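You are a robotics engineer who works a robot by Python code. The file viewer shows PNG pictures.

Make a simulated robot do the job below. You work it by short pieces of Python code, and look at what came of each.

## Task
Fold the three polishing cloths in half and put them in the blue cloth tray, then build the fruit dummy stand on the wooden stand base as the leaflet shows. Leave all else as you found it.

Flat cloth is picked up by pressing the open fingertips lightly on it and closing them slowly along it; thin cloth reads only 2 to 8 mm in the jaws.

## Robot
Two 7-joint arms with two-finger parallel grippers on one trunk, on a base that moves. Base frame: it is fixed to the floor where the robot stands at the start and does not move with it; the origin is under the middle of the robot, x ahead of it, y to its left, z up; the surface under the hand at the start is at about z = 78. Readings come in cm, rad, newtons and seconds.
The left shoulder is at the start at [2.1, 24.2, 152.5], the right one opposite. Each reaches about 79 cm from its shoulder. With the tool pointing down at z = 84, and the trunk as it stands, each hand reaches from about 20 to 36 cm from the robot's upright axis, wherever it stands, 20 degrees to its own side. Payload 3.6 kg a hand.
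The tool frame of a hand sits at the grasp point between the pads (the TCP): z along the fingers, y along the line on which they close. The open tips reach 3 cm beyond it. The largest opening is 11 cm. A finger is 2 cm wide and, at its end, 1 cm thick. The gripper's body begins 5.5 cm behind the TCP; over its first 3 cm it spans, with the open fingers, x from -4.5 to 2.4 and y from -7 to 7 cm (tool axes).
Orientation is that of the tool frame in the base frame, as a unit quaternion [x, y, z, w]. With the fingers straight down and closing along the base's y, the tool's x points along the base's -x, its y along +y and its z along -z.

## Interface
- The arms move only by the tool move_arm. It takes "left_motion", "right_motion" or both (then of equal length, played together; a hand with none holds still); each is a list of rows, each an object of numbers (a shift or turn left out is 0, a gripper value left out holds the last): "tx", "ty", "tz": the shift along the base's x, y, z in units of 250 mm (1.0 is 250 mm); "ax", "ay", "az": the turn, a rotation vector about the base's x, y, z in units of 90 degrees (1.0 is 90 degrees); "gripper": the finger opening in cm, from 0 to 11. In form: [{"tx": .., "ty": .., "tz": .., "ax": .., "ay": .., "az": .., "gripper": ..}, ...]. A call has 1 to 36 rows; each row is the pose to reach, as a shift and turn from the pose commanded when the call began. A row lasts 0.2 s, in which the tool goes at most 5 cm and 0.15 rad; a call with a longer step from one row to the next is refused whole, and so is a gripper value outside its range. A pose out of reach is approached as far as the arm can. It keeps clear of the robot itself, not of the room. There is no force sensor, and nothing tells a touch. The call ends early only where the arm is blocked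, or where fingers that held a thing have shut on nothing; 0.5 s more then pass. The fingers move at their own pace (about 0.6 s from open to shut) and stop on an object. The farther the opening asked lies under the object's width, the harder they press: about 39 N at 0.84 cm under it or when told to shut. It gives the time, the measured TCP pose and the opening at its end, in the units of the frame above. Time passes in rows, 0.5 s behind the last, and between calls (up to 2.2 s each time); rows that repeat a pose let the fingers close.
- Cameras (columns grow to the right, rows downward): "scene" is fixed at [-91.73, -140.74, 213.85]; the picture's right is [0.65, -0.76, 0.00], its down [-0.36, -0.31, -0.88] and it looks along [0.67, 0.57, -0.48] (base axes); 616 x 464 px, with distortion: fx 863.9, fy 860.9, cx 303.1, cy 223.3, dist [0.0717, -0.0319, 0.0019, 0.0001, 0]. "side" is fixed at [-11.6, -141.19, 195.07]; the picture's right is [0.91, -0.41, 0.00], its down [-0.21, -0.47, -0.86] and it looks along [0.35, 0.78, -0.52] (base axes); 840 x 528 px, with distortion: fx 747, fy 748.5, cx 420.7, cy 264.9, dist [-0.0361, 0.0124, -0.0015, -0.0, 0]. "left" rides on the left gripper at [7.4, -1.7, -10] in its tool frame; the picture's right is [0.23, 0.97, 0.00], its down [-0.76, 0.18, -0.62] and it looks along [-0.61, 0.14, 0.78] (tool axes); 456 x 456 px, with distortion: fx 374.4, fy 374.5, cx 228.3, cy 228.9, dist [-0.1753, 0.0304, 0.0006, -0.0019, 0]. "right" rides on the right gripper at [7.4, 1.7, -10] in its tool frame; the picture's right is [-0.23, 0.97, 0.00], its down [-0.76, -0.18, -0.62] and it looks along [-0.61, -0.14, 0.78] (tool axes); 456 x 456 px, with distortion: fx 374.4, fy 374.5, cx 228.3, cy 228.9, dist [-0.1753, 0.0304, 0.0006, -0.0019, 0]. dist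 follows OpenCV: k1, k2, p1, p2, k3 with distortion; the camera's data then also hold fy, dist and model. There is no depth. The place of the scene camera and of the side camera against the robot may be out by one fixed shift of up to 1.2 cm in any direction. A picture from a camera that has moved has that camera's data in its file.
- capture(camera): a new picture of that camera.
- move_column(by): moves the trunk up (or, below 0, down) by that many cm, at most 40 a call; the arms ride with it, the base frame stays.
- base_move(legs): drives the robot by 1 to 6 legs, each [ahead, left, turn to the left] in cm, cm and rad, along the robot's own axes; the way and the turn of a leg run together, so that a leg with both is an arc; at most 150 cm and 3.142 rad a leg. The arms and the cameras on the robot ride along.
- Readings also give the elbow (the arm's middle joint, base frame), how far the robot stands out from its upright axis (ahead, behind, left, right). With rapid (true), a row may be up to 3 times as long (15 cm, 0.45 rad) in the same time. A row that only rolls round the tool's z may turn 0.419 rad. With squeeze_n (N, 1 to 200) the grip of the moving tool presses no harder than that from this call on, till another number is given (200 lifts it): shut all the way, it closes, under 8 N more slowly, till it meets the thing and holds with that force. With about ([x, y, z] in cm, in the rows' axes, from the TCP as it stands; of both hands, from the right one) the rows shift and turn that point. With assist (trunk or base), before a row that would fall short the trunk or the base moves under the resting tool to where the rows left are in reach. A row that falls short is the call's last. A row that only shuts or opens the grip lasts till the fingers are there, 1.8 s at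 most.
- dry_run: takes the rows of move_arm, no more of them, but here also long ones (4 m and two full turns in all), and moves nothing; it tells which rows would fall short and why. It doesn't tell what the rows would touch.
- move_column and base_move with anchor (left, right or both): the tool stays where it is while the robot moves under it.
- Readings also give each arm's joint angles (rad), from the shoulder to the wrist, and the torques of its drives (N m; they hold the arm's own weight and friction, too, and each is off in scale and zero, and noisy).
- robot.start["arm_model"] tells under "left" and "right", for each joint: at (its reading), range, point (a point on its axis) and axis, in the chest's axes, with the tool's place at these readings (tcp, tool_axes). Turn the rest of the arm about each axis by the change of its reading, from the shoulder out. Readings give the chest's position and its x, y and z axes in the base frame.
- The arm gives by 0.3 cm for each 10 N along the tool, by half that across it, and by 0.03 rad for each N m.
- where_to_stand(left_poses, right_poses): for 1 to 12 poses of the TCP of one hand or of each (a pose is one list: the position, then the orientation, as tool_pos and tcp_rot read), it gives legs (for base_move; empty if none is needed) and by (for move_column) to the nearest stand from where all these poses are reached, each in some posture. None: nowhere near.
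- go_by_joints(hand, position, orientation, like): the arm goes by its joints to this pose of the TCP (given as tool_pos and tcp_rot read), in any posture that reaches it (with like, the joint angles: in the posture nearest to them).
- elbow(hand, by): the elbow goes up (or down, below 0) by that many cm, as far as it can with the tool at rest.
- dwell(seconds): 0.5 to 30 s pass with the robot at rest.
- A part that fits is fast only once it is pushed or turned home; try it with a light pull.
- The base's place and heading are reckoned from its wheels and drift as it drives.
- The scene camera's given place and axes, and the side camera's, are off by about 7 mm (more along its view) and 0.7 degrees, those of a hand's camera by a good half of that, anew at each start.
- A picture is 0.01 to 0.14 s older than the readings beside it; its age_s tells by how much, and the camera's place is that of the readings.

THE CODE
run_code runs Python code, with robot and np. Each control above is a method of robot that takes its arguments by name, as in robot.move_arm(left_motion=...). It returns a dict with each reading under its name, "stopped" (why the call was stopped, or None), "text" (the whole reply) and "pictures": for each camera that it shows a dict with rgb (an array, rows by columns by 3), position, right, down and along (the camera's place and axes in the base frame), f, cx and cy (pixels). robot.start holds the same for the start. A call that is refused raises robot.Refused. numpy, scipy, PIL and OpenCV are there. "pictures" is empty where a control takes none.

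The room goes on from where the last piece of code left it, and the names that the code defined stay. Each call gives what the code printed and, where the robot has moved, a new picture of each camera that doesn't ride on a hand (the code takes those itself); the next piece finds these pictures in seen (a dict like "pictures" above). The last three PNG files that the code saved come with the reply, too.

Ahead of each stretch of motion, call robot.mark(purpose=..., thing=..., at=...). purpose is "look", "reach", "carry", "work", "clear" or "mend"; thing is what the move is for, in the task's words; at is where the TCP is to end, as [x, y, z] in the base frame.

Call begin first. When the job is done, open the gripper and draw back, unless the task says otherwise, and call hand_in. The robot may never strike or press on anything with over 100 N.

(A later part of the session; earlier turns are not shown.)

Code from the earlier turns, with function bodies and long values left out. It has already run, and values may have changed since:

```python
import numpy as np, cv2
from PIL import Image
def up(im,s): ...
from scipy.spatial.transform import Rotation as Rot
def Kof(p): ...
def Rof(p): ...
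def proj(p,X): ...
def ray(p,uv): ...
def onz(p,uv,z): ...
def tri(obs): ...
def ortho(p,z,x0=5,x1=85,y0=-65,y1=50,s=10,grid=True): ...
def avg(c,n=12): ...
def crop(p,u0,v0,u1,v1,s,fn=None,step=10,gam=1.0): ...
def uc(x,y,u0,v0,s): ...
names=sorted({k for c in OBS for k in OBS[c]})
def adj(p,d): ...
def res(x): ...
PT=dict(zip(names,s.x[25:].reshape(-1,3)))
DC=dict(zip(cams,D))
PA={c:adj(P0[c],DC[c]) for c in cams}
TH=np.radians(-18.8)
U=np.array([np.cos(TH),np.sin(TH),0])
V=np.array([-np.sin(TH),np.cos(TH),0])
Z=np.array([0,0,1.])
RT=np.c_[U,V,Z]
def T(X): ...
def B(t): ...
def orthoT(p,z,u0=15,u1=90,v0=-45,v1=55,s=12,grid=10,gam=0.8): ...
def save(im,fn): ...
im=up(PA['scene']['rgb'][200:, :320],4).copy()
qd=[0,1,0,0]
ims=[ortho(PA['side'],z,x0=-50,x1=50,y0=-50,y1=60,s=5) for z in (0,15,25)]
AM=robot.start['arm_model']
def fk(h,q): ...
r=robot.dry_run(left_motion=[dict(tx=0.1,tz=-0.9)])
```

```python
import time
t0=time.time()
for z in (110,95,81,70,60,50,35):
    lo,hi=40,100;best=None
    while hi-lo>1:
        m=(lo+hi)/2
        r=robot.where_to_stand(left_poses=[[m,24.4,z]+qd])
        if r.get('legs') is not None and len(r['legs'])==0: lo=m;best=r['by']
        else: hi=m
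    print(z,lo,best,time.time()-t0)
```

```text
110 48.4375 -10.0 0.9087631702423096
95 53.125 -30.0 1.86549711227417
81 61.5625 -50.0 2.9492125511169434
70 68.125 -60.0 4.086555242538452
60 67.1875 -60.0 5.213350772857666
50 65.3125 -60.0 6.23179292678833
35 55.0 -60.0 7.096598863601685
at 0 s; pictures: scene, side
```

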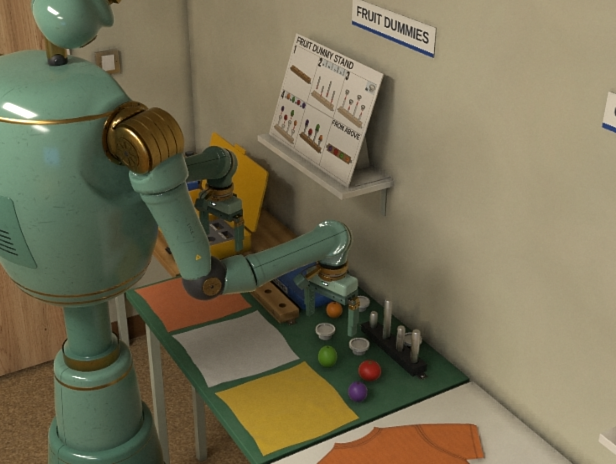

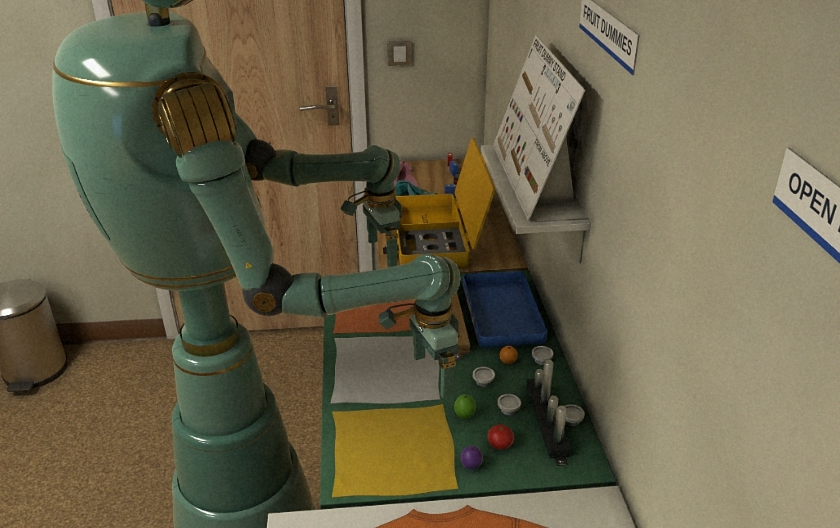

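```python
from scipy.spatial.transform import Slerp
def Rz(a): return Rot.from_euler('z',a,degrees=True).as_matrix()
def Ry(a): return Rot.from_euler('y',a,degrees=True).as_matrix()
def Rx(a): return Rot.from_euler('x',a,degrees=True).as_matrix()
RD=np.diag([-1.,1,-1])
def Rcl(h,tilt=0,lean=0):  # table axes: closing along u, camera outward; tilt>0 points the fingers toward +u
    return Rx(lean)@Ry(-tilt)@Rz(-90 if h=='left' else 90)@RD
ST={'r':robot.start}
def cur(h,r=None):
    r=r or ST['r']; return np.array(r[h+'_tool_pos'],float),Rot.from_quat(r[h+'_tcp_rot']).as_matrix()
def row(p0,R0,p,R,g=None):
    d=(p-p0)/25; a=Rot.from_matrix(R@R0.T).as_rotvec()/(np.pi/2)
    o=dict(tx=float(d[0]),ty=float(d[1]),tz=float(d[2]),ax=float(a[0]),ay=float(a[1]),az=float(a[2]))
    if g is not None: o['gripper']=float(g)
    return o
def emul(stand,poses):
    ub,vb,psi,by=stand; M=Rz(-psi); mo={}
    for h in poses:
        p0,R0=cur(h)
        mo[h+'_motion']=[row(p0,R0,M@(np.array(p,float)-[ub,vb,by]),M@R) for p,R in poses[h]]
    return robot.dry_run(**mo)['text']
def tipp(tip,R): return (np.array(tip,float)-3*R[:,2],R)
def traypath(v0,tl=45):
    o={}
    for h,s,vt in (('left',1,35.3),('right',-1,16.3)):
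        o[h]=[tipp([39,v0+s*9.5,90],Rcl(h)),tipp([39,v0+s*9.5,78],Rcl(h)),tipp([39,v0+s*9.5,94],Rcl(h)),tipp([55,vt,95],Rcl(h,25)),tipp([75.5,vt,94],Rcl(h,tl)),tipp([75,vt,90],Rcl(h,tl)),tipp([67,vt,80],Rcl(h,35))]
    return o
print(Rcl('left'),Rcl('left',45))
for stand in [(8,12,7,-33),(8,12,10,-30),(7,10,10,-33),(8,14,5,-30),(6,12,8,-35),(4,14,8,-35)]:
    for v0 in (33.2,6):
        print(stand,v0,emul(stand,traypath(v0)))
```

```text
[[-0.  1.  0.]
 [ 1.  0.  0.]
 [ 0.  0. -1.]] [[-0.    0.71  0.71]
 [ 1.    0.    0.  ]
 [-0.    0.71 -0.71]]
(8, 12, 7, -33) 33.2 every row is in reach
(8, 12, 7, -33) 6 right hand would fall short: row 1, 3, 4 (row 1: joint 5, 6 at its end (1 is at the shoulder); short by 1.0 cm and 0.035 rad; the last pose is in reach with the trunk moved by -5.0 cm; with assist the robot looks for a place from which the rows are in reach)
(8, 12, 10, -30) 33.2 every row is in reach
(8, 12, 10, -30) 6 right hand would fall short: row 3 (row 3: joint 5, 6 at its end (1 is at the shoulder); short by 2.0 cm and 0.0 rad; the last pose is in reach with the trunk moved by -10.0 cm; with assist the robot looks for a place from which the rows are in reach)
(7, 10, 10, -33) 33.2 every row is in reach
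(7, 10, 10, -33) 6 right hand would fall short: row 1, 3, 4 (row 1: joint 5, 6 at its end (1 is at the shoulder); short by 1.0 cm and 0.035 rad; the last pose is in reach with the trunk moved by -5.0 cm; with assist the robot looks for a place from which the rows are in reach)
(8, 14, 5, -30) 33.2 every row is in reach
(8, 14, 5, -30) 6 right hand would fall short: row 3 (row 3: joint 5, 6 at its end (1 is at the shoulder); short by 1.9 cm and 0.0 rad; the last pose is in reach with the trunk moved by -10.0 cm; with assist the robot looks for a place from which the rows are in reach)
(6, 12, 8, -35) 33.2 right hand would fall short: row 3 (row 3: joint 5, 6 at its end (1 is at the shoulder); short by 0.7 cm and 0.0 rad; the last pose is in reach with the trunk moved by -5.0 cm; with assist the robot looks for a place from which the rows are in reach)
(6, 12, 8, -35) 6 right hand would fall short: row 1, 3, 4 (row 1: joint 5, 6 at its end (1 is at the shoulder); short by 3.6 cm and 0.157 rad; the last pose is in reach with the trunk moved by -5.0 cm; with assist the robot looks for a place from which the rows are in reach)
(4, 14, 8, -35) 33.2 right hand would fall short: row 3 (row 3: joint 5, 6 at its end (1 is at the shoulder); short by 1.0 cm and 0.0 rad; another posture of the arm reaches the last pose; with assist the robot looks for a place from which the rows are in reach)
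(4, 14, 8, -35) 6 right hand would fall short: row 1, 3, 4 (row 1: joint 5, 6 at its end (1 is at the shoulder); short by 3.3 cm and 0.157 rad; another posture of the arm reaches the last pose; with assist the robot looks for a place from which the rows are in reach)
at 0 s; pictures: scene, side
```

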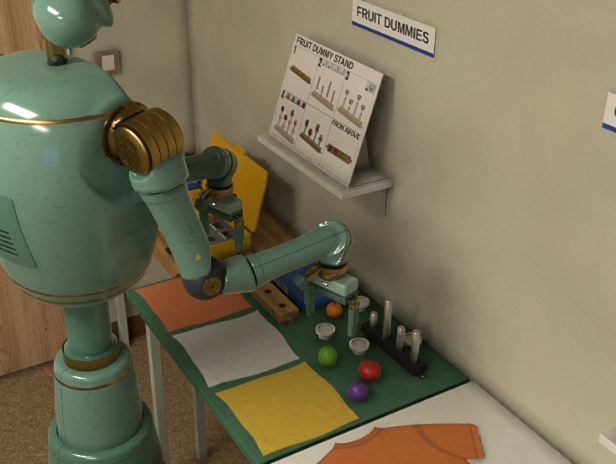

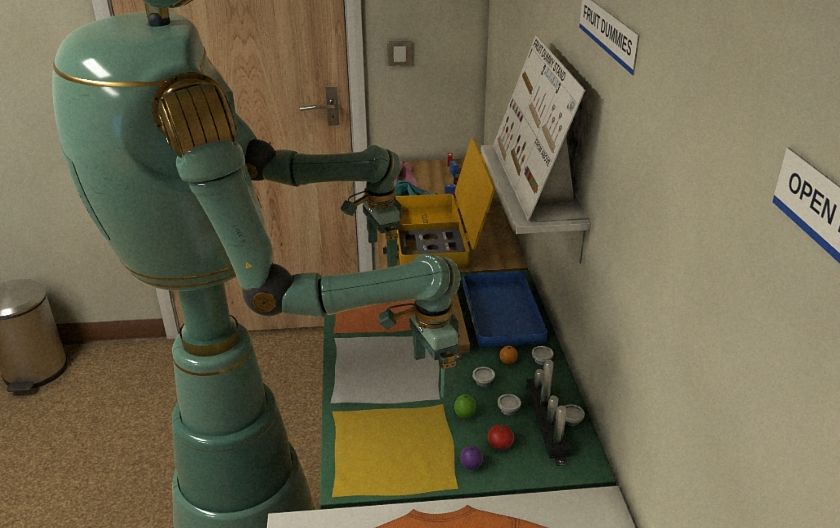

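```python
from scipy.interpolate import PchipInterpolator
CMD={}; GR={'left':11.,'right':11.}
def sync(r,hs=('left','right')):
    ST['r']=r
    for h in hs: CMD[h]=cur(h,r)
sync(robot.start)
def show(r=None,hs=('left','right')):
    r=r or ST['r']
    print('t',r.get('time'),'stopped',r['stopped'],'base',r['robot x, y, heading'],'chest',r['chest position'],r['chest axes'][0],'out',r['stands out'])
    for h in hs:
        p,R=cur(h,r)
        print(h,'tcp',T(p),'err',T(p-CMD[h][0]),'rerr',np.degrees(T(Rot.from_matrix(R@CMD[h][1].T).as_rotvec())),'w',r[h+'_width'],'elbow',T(r[h+'_elbow']),'q',np.array(r[h+'_joint angles']),'tau',np.array(r[h+'_joint torques']))
def cmdT(h): return T(CMD[h][0]),RT.T@CMD[h][1]
def traj(paths,v=4.0,w=0.125,n=None,ease=True):
    # paths: hand -> list of (pos, R, grip) in table axes; returns dense poses
    hs=list(paths); K={}
    for h in hs:
        p,R=cmdT(h); K[h]=[(p,R,GR[h])]
        for k in paths[h]:
            K[h].append((np.array(k[0],float),k[1] if k[1] is not None else K[h][-1][1],k[2] if len(k)>2 and k[2] is not None else K[h][-1][2]))
    m=len(K[hs[0]]); s=[0]
    for i in range(1,m):
        s.append(s[-1]+max(0.3,max(max(np.linalg.norm(K[h][i][0]-K[h][i-1][0])/v,Rot.from_matrix(K[h][i][1]@K[h][i-1][1].T).magnitude()/w) for h in hs)))
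    s=np.array(s); N=n or int(np.ceil(s[-1]+(2 if ease else 0)))
    while True:
        sp=np.ones(N)
        if ease and N>=4: sp[[0,-1]]=0.35; sp[[1,-2]]=0.75
        tt=np.minimum(np.cumsum(sp)/sp.sum()*s[-1],s[-1]); out={}; ok=True
        for h in hs:
            pp=PchipInterpolator(s,np.array([k[0] for k in K[h]]))(tt)
            RR=Slerp(s,Rot.from_matrix([k[1] for k in K[h]]))(tt).as_matrix()
            gg=np.interp(tt,s,[k[2] for k in K[h]])
            out[h]=list(zip(pp,RR,gg))
            a=[K[h][0]]+out[h]
            for x,y in zip(a,a[1:]):
                if np.linalg.norm(x[0]-y[0])>4.9 or Rot.from_matrix(x[1]@y[1].T).magnitude()>0.147: ok=False
        if ok: return out
        N+=1
def rows(tr):
    mo={}
    for h in tr:
        mo[h+'_motion']=[]; gl=GR[h]
        for i,(p,R,g) in enumerate(tr[h]):
            send=g is not None and (abs(g-gl)>=0.35 or (i==len(tr[h])-1 and abs(g-gl)>0.01))
            if send: gl=g
            mo[h+'_motion'].append(row(*CMD[h],B(p),RT@R,round(float(g),2) if send else None))
    return mo
def dry(tr): return len(next(iter(tr.values()))),robot.dry_run(**rows(tr))['text']
def play(tr,check=True,**kw):
    if check:
        n,t=dry(tr)
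        if 'every row is in reach' not in t: print('NOT RUN',n,t); return None
    r=robot.move_arm(**rows(tr),**kw); ST['r']=r
    for h in tr:
        p,R,g=tr[h][-1]; CMD[h]=(B(p),RT@R)
        if g is not None: GR[h]=g
    if r['stopped']: print('STOPPED',r['text']); sync(r,list(tr))
    show(r,list(tr)); return r
def mark(pu,th,t): robot.mark(purpose=pu,thing=th,at=[float(x) for x in B(t)])
v0=-21.2
yl={h:[([39,v0+s*9.5,90],Rcl(h)),([39,v0+s*9.5,80.5],Rcl(h)),tipp([42,v0+s*9.5,93],Rcl(h,15))] for h,s in (('left',1),('right',-1))}
print(emul((0,0,0,-30),yl), emul((0,0,-5,-30),yl))
mark('reach','yellow polishing cloth',[38.8,-11.7,81])
r=robot.base_move(legs=[[0,0,-0.328]]); sync(r); show()
r=robot.move_column(by=-16); sync(r); show()
```

```text
every row is in reach every row is in reach
t 2.5 stopped None base [0.27, -0.07, -0.332] chest [0.2, -0.04, 152.51] [0.945, -0.3272, -0.0041] out [46.0, 30.0, 30.0, 48.0]
left tcp [ 41.    -1.03 109.11] err [0. 0. 0.] rerr [0. 0. 0.] w 11.0 elbow [ 19.55  18.29 127.08] q [ 0.53 -0.12 -0.75  1.24  1.   -2.12  1.49] tau [13.41 -3.47  2.27  4.64  0.02  0.07  0.  ]
right tcp [ 35.17 -41.44 105.75] err [0. 0. 0.] rerr [0. 0. 0.] w 11.0 elbow [  8.77 -29.75 122.4 ] q [0.14 0.14 0.4  1.57 2.46 2.18 1.97] tau [ 7.58  4.97  0.62  6.09 -0.14  0.04  0.04]
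t 5.0 stopped None base [0.27, -0.07, -0.33] chest [1.18, -0.44, 136.5] [0.9447, -0.3262, -0.0352] out [46.0, 30.0, 30.0, 48.0]
left tcp [40.93 -1.05 93.18] err [0. 0. 0.] rerr [0. 0. 0.] w 11.0 elbow [ 19.81  18.47 110.4 ] q [ 0.53 -0.12 -0.75  1.29  1.01 -2.16  1.52] tau [12.86 -3.7   1.96  4.68  0.08 -0.07  0.13]
right tcp [ 35.23 -41.44  89.79] err [0. 0. 0.] rerr [0. 0. 0.] w 11.0 elbow [  8.8  -29.87 106.11] q [0.13 0.14 0.41 1.62 2.47 2.19 1.96] tau [ 7.25  4.33  1.1   6.1   0.01 -0.07  0.04]
at 5 s; pictures: scene, side
```

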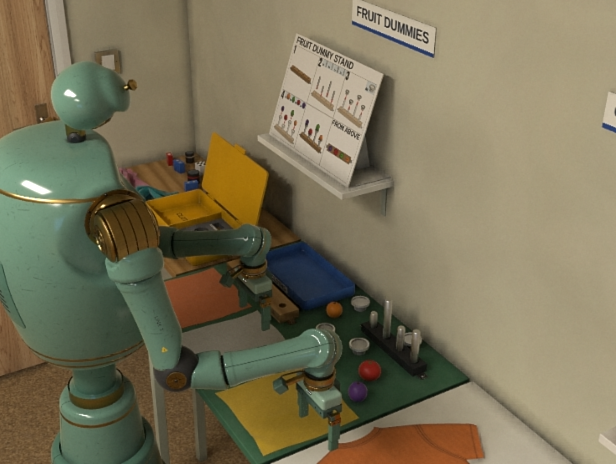

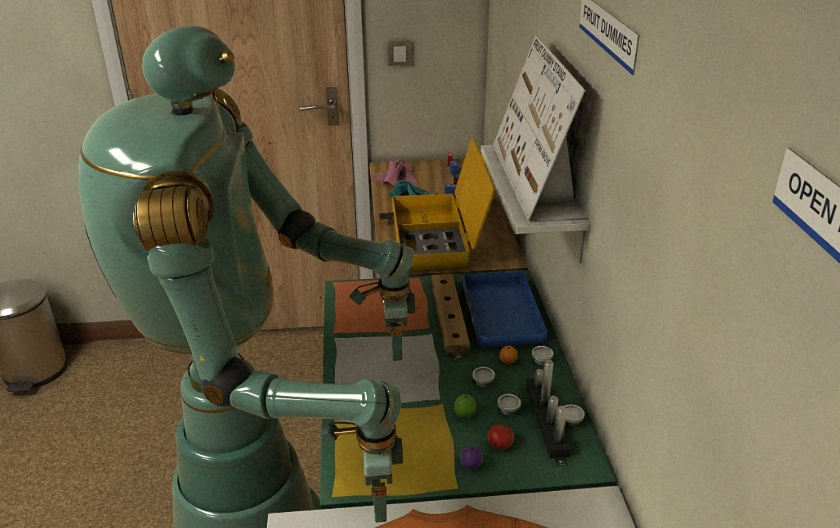

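```python
SH={}
def snap(name,cams=('left','right'),n=4):
    o={}
    for c in cams:
        p=avg(c,n)
        if c in('left','right'): p['tool']=cur(c); p['w']=ST['r'][c+'_width']
        else: p=adj(p,DC[c])
        o[c]=p
    SH[name]=o; return o
S=snap('s1',('left','right','side','scene'))
save(np.hstack([up(S['left']['rgb'],2),up(S['right']['rgb'],2)]),'a.png')
r=robot.move_column(by=-14,anchor='both'); sync(r); show()
```

```text
t 6.5 stopped None base [0.27, -0.07, -0.33] chest [2.11, -0.75, 130.82] [0.9435, -0.3257, -0.061] out [46.0, 30.0, 30.0, 48.0]
left tcp [41.01 -1.02 93.16] err [0. 0. 0.] rerr [0. 0. 0.] w 11.0 elbow [ 19.49  16.57 104.41] q [ 0.51 -0.19 -0.63  1.48  1.15 -2.54  1.71] tau [13.51 -3.79  0.88  4.33 -0.13  0.01  0.04]
right tcp [ 35.22 -41.43  89.77] err [0. 0. 0.] rerr [0. 0. 0.] w 11.0 elbow [  8.25 -33.86 101.21] q [0.11 0.28 0.32 1.81 2.43 2.5  1.91] tau [ 6.71  5.4   2.26  5.74  0.05 -0.07  0.04]
at 7 s; pictures: scene, side, a.png
```

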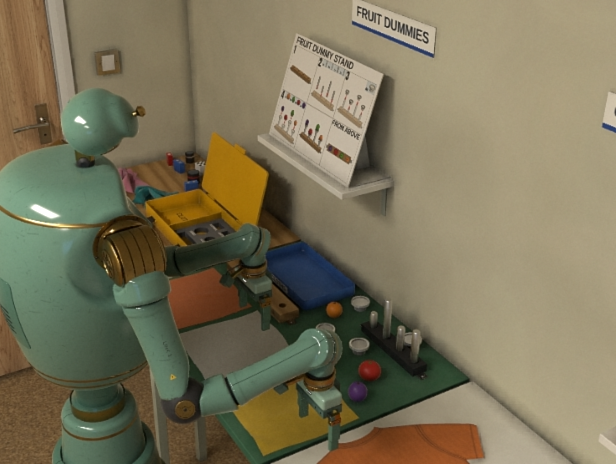

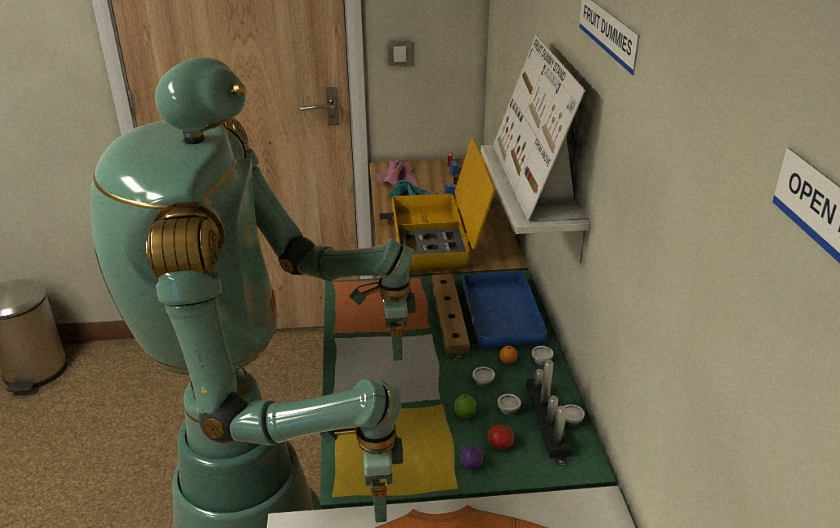

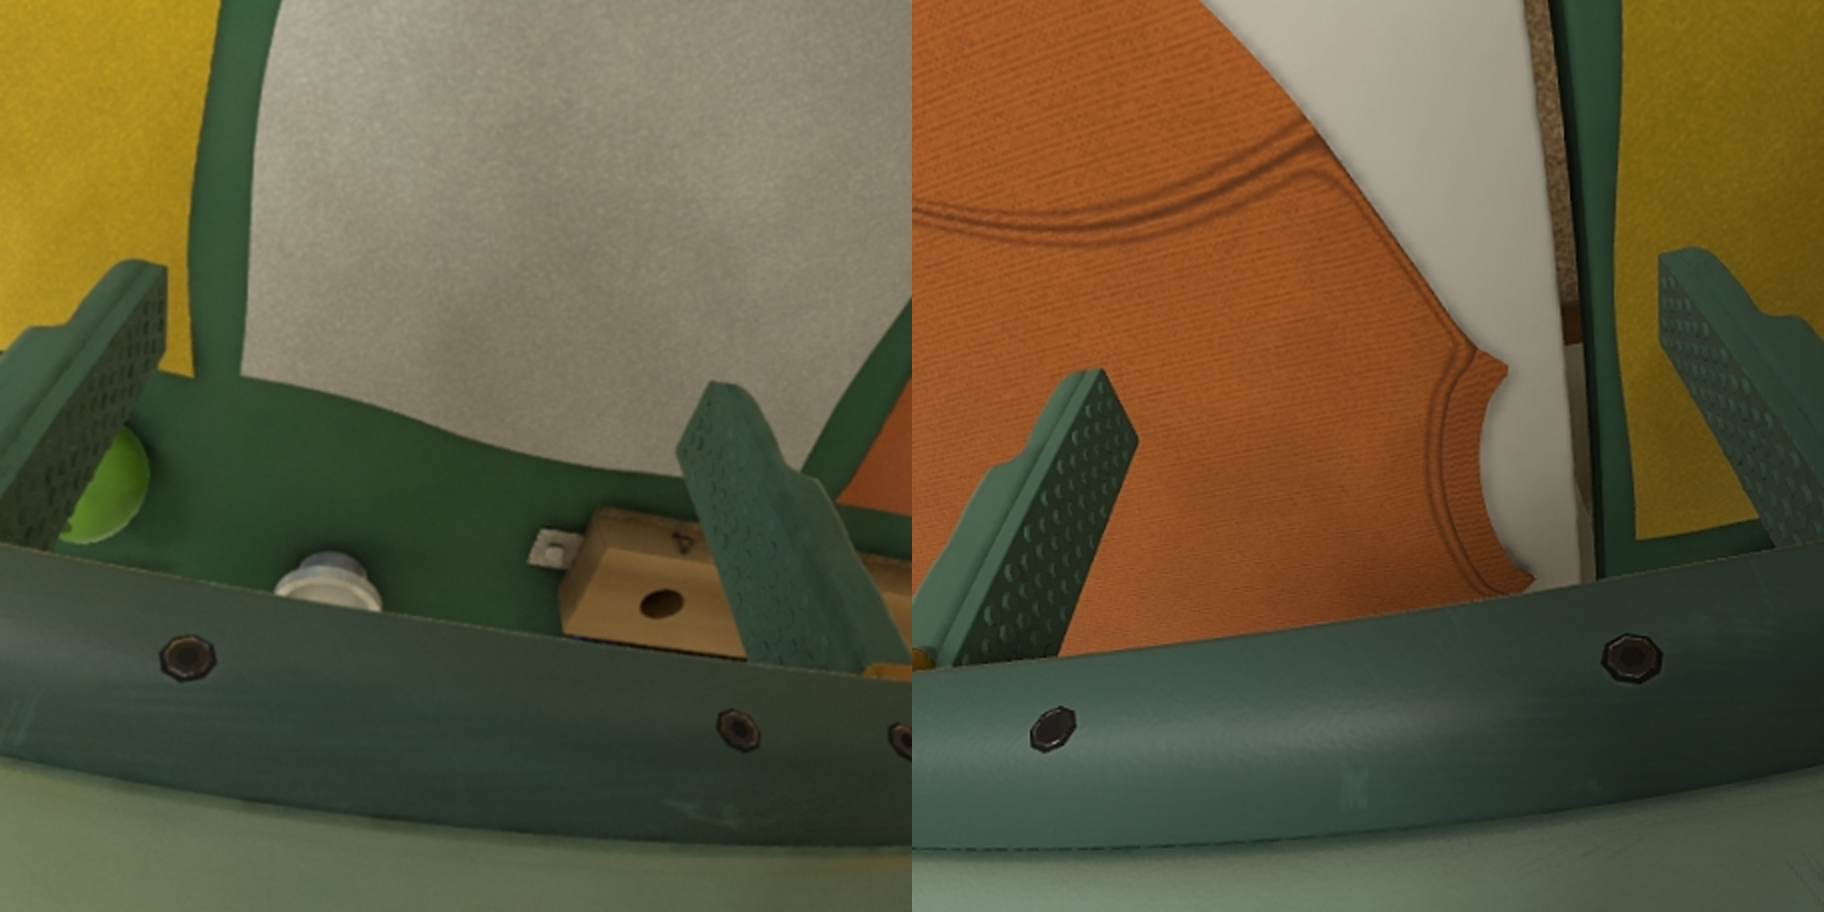

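```python
print(r['text'][:300])
S=SH['s1']
for nm,q in [('WfR',(241,375)),('YfL',(195,378)),('OfR',(836,502)),('bs',(553,551))]:
    print(nm,T(onz(S['left'],uc(*q,0,0,2),78.08)),T(PT[nm]))
print('h4',T(onz(S['left'],uc(662,603,0,0,2),80.75)),T(PT['h4']))
print('YfR',T(onz(S['right'],uc(1637-912,540,0,0,2),78.08)),T(PT['YfR']))
tr=traj({'left':[([38.8,-11.7,85],Rcl('left'),4.5),([38.8,-11.7,80.5],None)],'right':[([38.8,-31,85],Rcl('right'),4.5),([38.8,-31,80.5],None)]})
print(dry(tr))
save(orthoT(S['side'],78,u1=90),'a.png')
```

```text
time: 6.5
left_tool_pos: [38.49, -14.18, 93.16]
left_tcp_rot: [0.166, 0.986, 0.001, -0.002]
left_width: 11.0
left_joint angles: [0.508, -0.187, -0.634, 1.48, 1.148, -2.543, 1.712]
left_joint torques: [13.51, -3.79, 0.88, 4.33, -0.13, 0.01, 0.04]
left_elbow: [23.79, 9.4, 104.41]
left hand out of reac
WfR [50.74 -7.6  78.08] [51.01 -6.96 78.02]
YfL [51.28 -9.45 78.08] [51.42 -8.76 78.18]
OfR [51.61 19.8  78.08] [51.56 20.75 78.05]
bs [57.46  7.42 78.08] [57.29  8.32 77.96]
h4 [57.15 12.36 80.75] [57.26 13.32 80.77]
YfR [ 51.6  -33.67  78.08] [ 51.36 -33.9   78.09]
(16, 'every row is in reach')
at 7 s; pictures: scene, side, a.png
```

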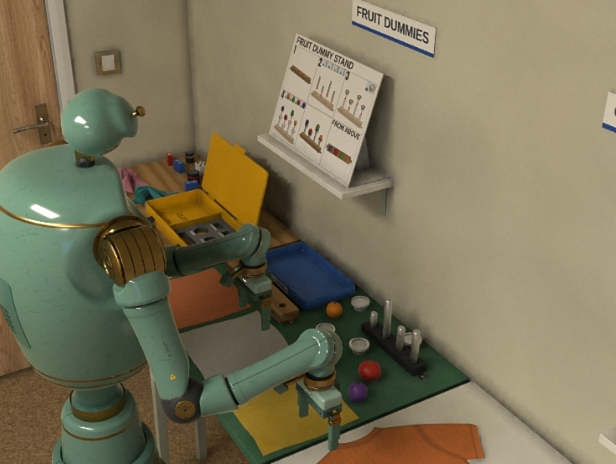

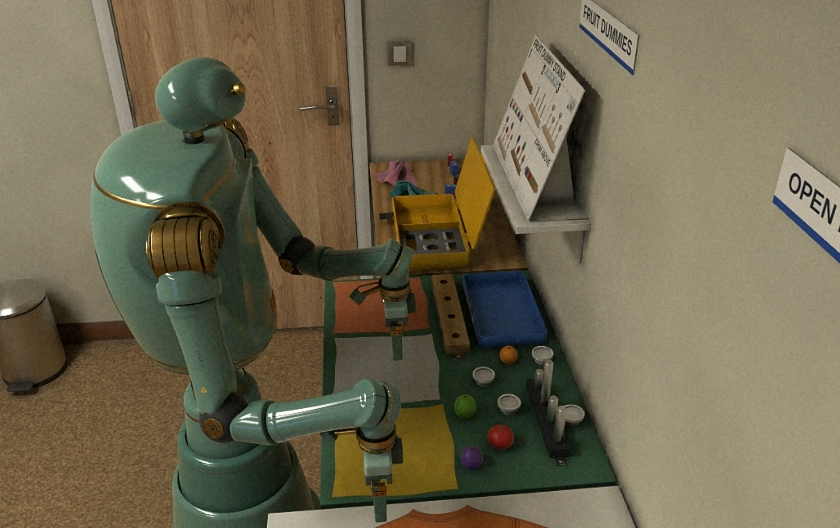

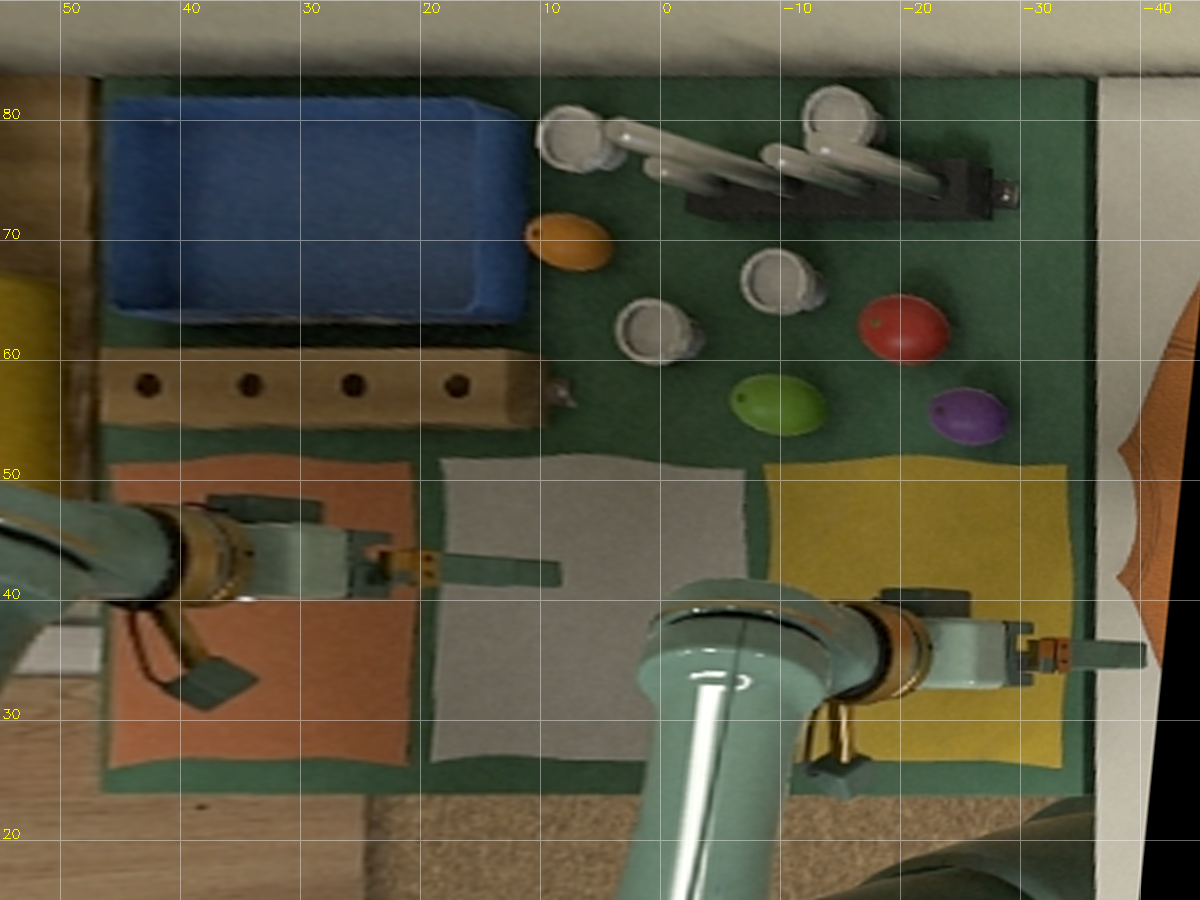

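```python
mark('reach','yellow polishing cloth',[38.8,-12.5,81])
tr=traj({'left':[([38.75,-12.5,85],Rcl('left'),4.5)],'right':[([38.8,-31.3,85],Rcl('right'),4.5)]})
play(tr)
S=snap('y0',('left','right','side','scene'))
save(np.hstack([up(S['left']['rgb'],2),up(S['right']['rgb'],2)]),'a.png')
save(np.hstack([orthoT(S[h],78.1,u0=20,u1=58,v0=-40,v1=-2,s=20,grid=5) for h in ('left','right')]),'b.png')
```

```text
t 10.1 stopped None base [0.27, -0.07, -0.33] chest [2.09, -0.74, 130.84] [0.9435, -0.3258, -0.0607] out [45.0, 30.0, 31.0, 41.0]
left tcp [ 38.7  -12.5   84.97] err [-0.05 -0.   -0.03] rerr [ 0.12 -0.23  0.09] w 4.41 elbow [ 24.18  11.82 109.9 ] q [ 0.79 -0.31 -1.22  0.87  1.11 -1.75  0.06] tau [13.02 -5.    3.64  4.01 -0.12 -0.05  0.1 ]
right tcp [ 38.74 -31.24  85.  ] err [-0.06  0.06  0.  ] rerr [-0.07 -0.09 -0.  ] w 4.39 elbow [  9.97 -30.2  100.6 ] q [0.16 0.19 0.03 1.69 2.53 2.24 0.75] tau [ 7.82  3.26  1.52  6.   -0.08  0.05 -0.03]
at 10 s; pictures: scene, side, a.png, b.png
```

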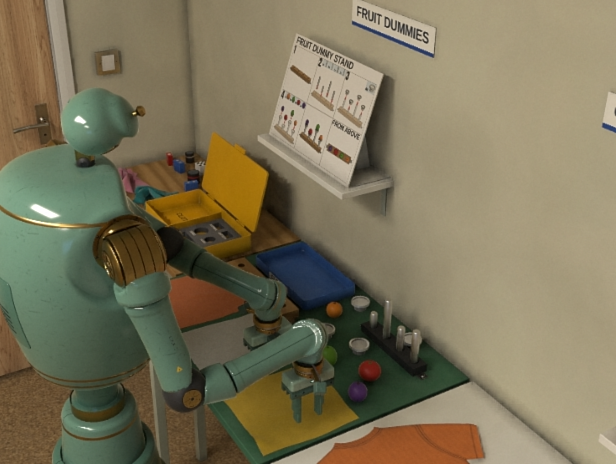

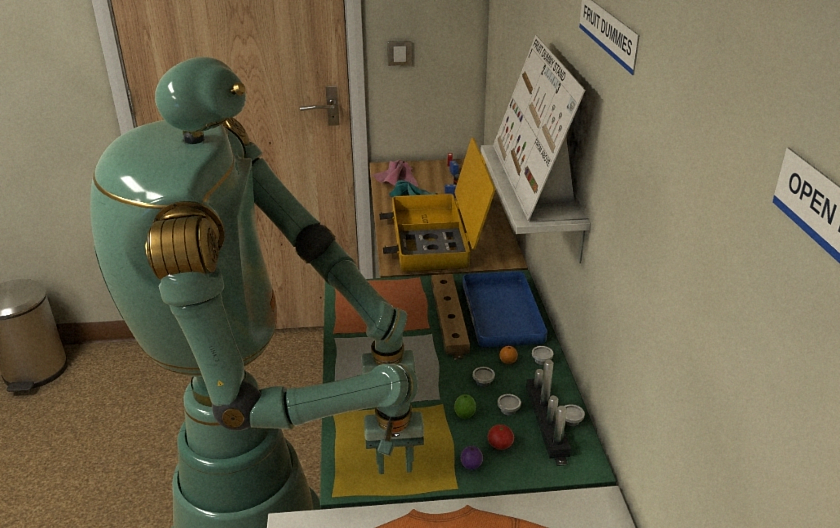

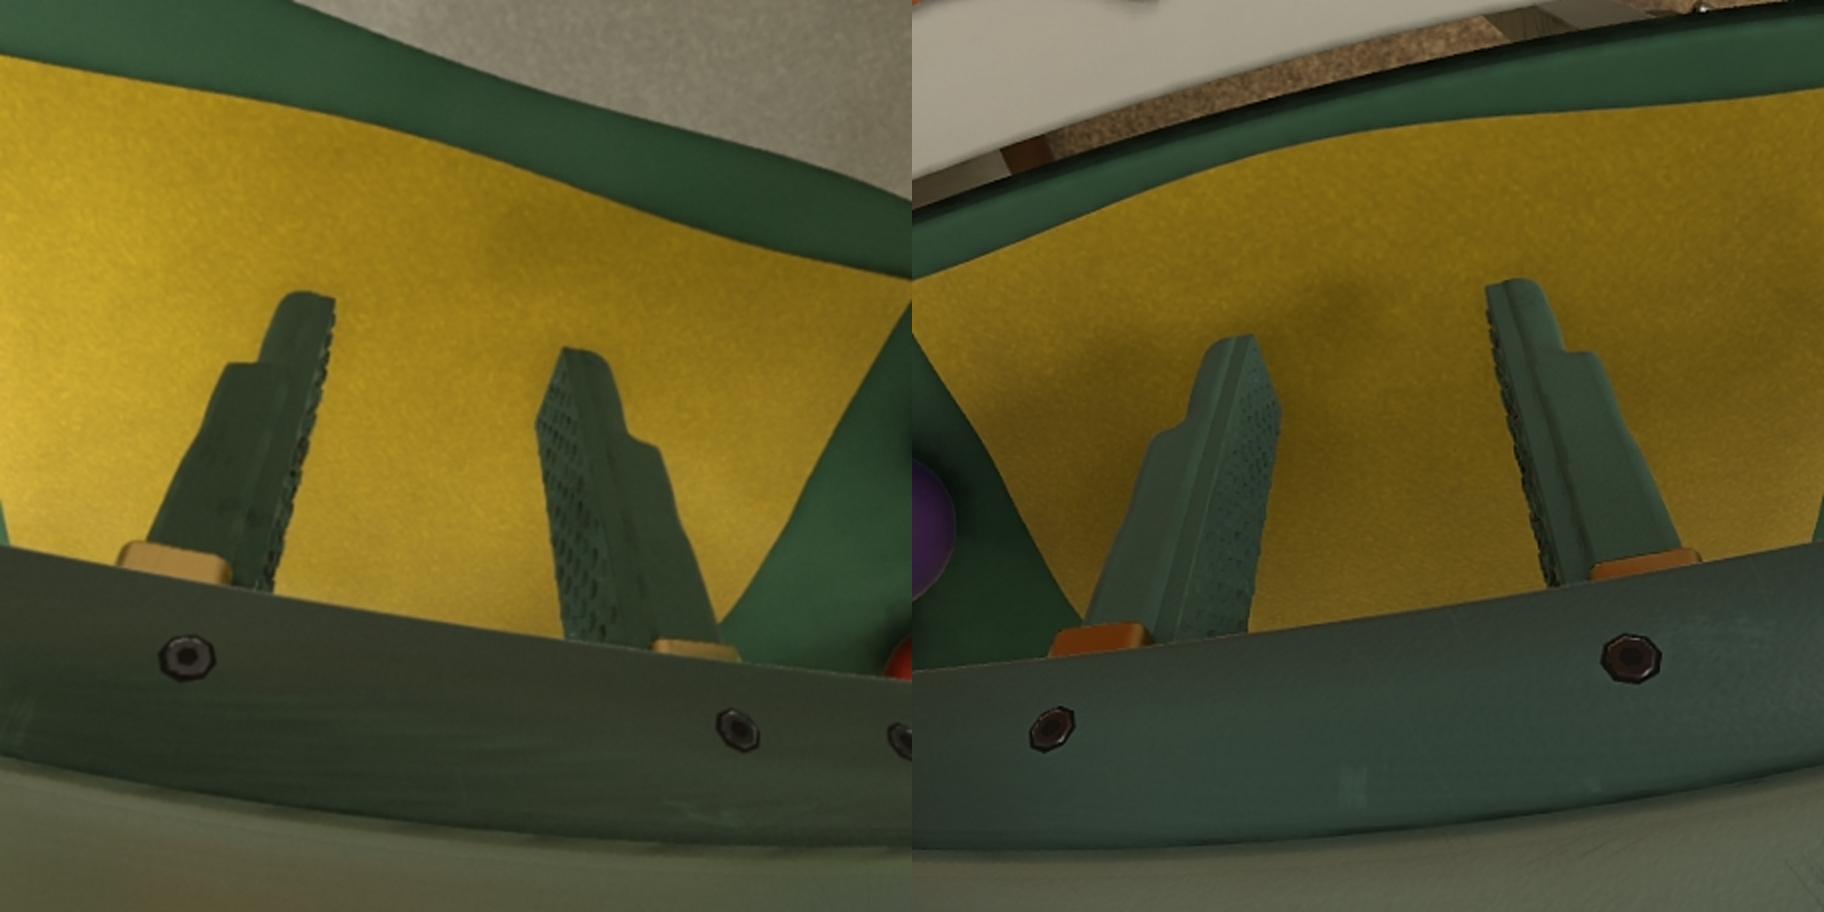

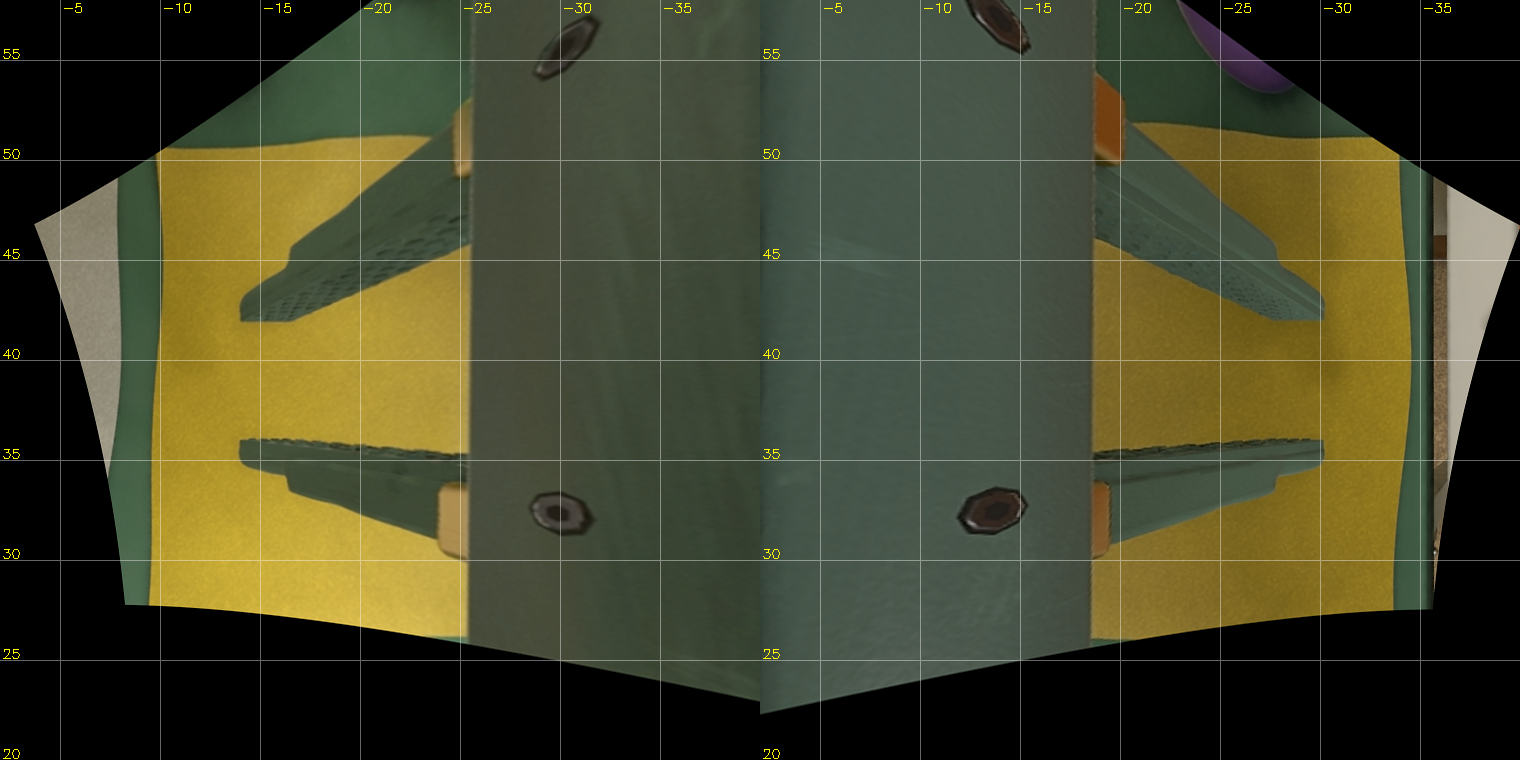

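```python
def line(paths,n): return traj(paths,n=n)
tr=traj({'left':[([38.65,-12.6,80.75],None)],'right':[([38.75,-31.4,80.75],None)]},n=5)
play(tr)
S=snap('y1')
save(np.hstack([up(S['left']['rgb'],2),up(S['right']['rgb'],2)]),'a.png')
```

```text
t 12.2 stopped None base [0.27, -0.07, -0.33] chest [1.97, -0.61, 130.94] [0.9436, -0.3258, -0.0592] out [45.0, 30.0, 31.0, 41.0]
left tcp [ 38.61 -12.56  81.  ] err [-0.04  0.04  0.25] rerr [ 0.12 -0.23  0.09] w 4.39 elbow [ 25.66   9.69 113.  ] q [ 0.95 -0.38 -1.71  0.6   1.45 -1.36 -0.04] tau [11.11 -4.54  3.35  1.78  0.14  0.28  0.14]
right tcp [ 38.73 -31.36  81.23] err [-0.02  0.04  0.48] rerr [-0.13 -0.19 -0.16] w 4.38 elbow [ 10.13 -26.97 100.2 ] q [0.16 0.07 0.14 1.56 2.51 2.05 0.73] tau [ 3.8   0.56 -0.33  2.69  0.38  0.21  0.01]
at 12 s; pictures: scene, side, a.png
```

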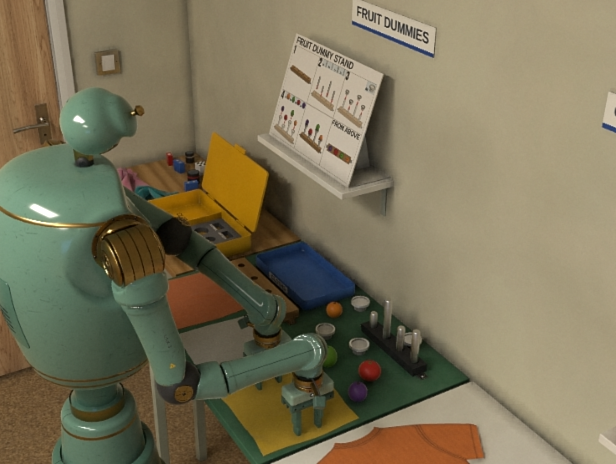

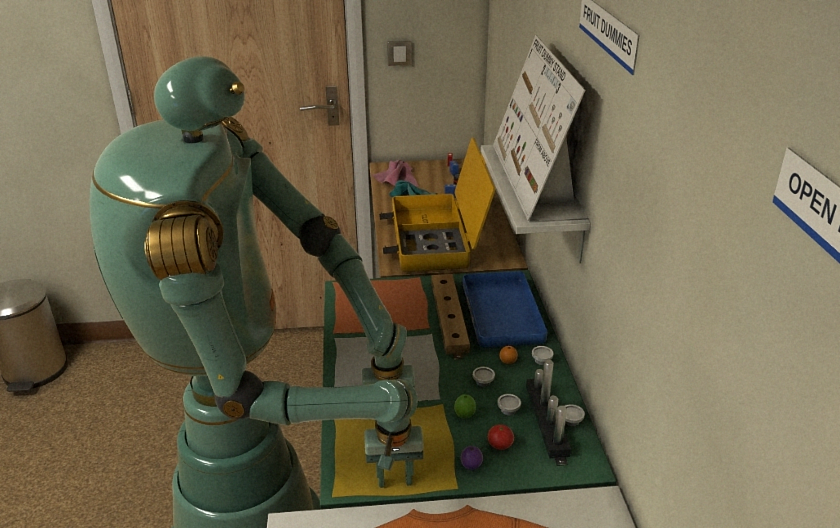

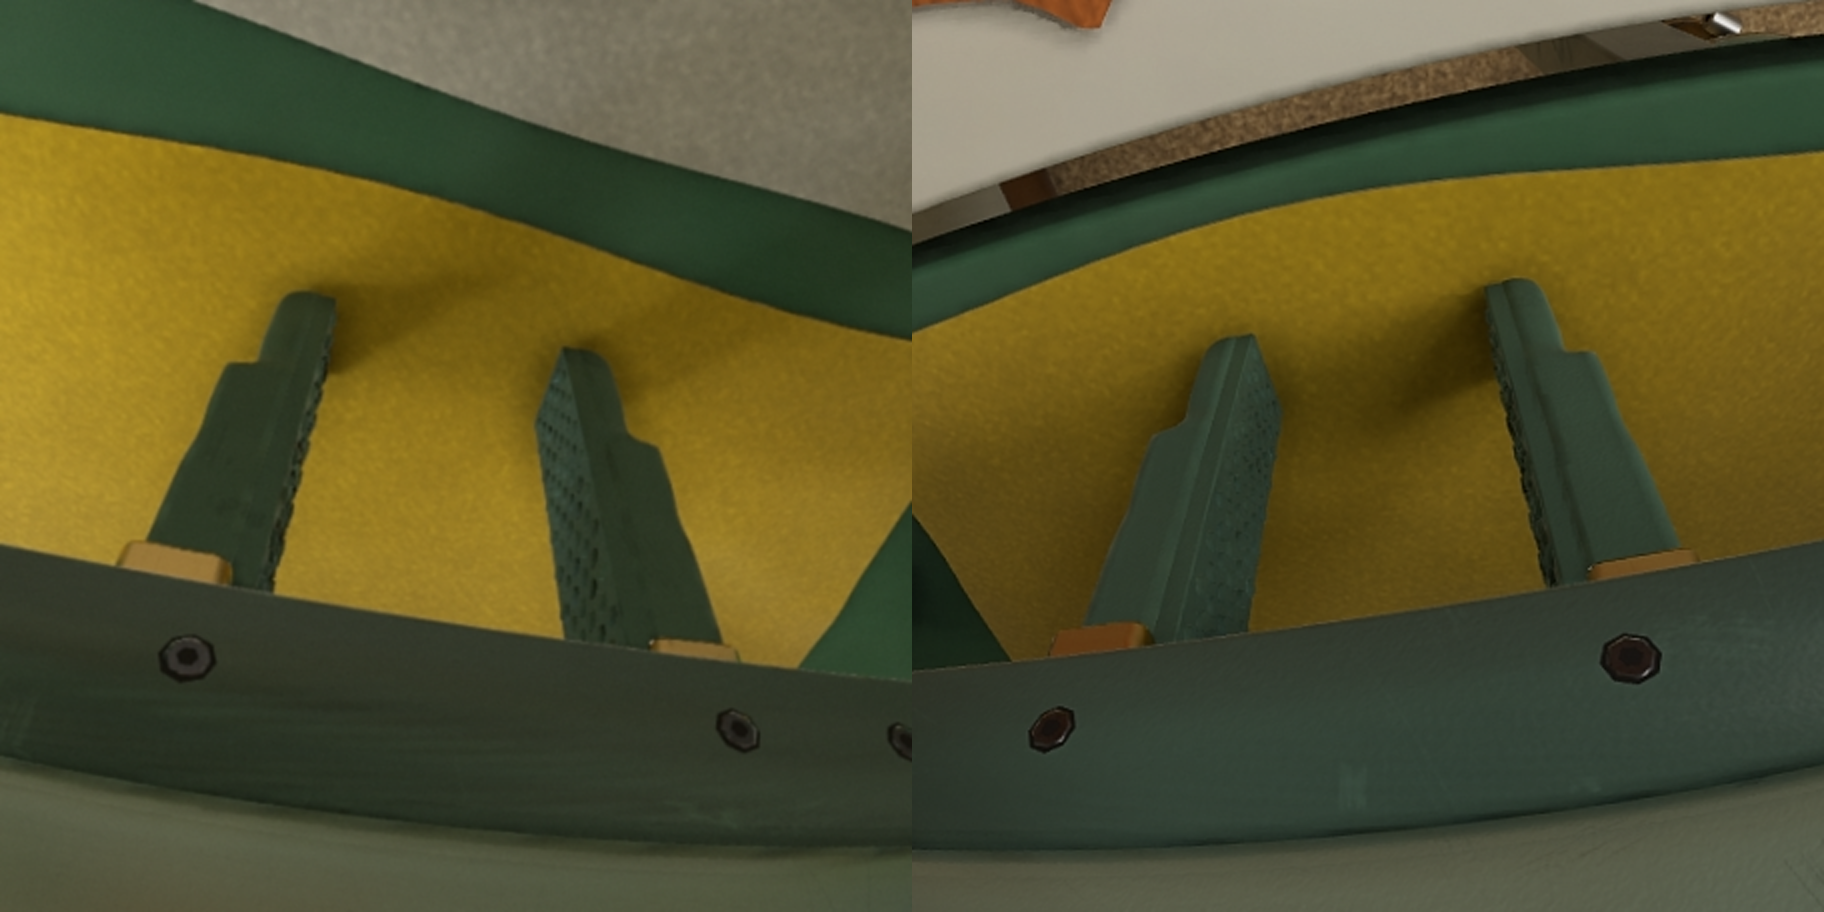

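```python
def pinch(dz={'left':0,'right':0},seq=(4.1,3.7,3.3,2.9,2.5,2.1,1.7,1.3,0.65,0,0)):
    tr={}
    for h in dz:
        p,R=cmdT(h); tr[h]=[(p+[0,0,dz[h]],R,g) for g in seq]
    return play(tr)
mark('work','yellow polishing cloth',[38.7,-12.6,81])
pinch({'left':0,'right':0.15})
S=snap('y2')
save(np.hstack([up(S['left']['rgb'],2),up(S['right']['rgb'],2)]),'a.png')
```

```text
t 15.7 stopped None base [0.27, -0.07, -0.33] chest [2.02, -0.66, 130.91] [0.9435, -0.3258, -0.0599] out [45.0, 30.0, 31.0, 41.0]
left tcp [ 38.63 -12.67  80.96] err [-0.02 -0.07  0.21] rerr [ 0.03 -0.16 -0.  ] w 0.2 elbow [ 25.54   9.63 113.  ] q [ 0.95 -0.39 -1.7   0.6   1.45 -1.36 -0.04] tau [12.59 -2.99  3.18  1.55 -0.22 -0.07  0.04]
right tcp [ 38.75 -31.37  81.24] err [-0.    0.03  0.34] rerr [ 0.05 -0.32 -0.16] w 0.21 elbow [ 10.13 -26.97 100.2 ] q [0.16 0.07 0.14 1.56 2.51 2.06 0.73] tau [ 4.4   1.91  0.64  3.67 -0.2   0.08  0.  ]
at 16 s; pictures: scene, side, a.png
```

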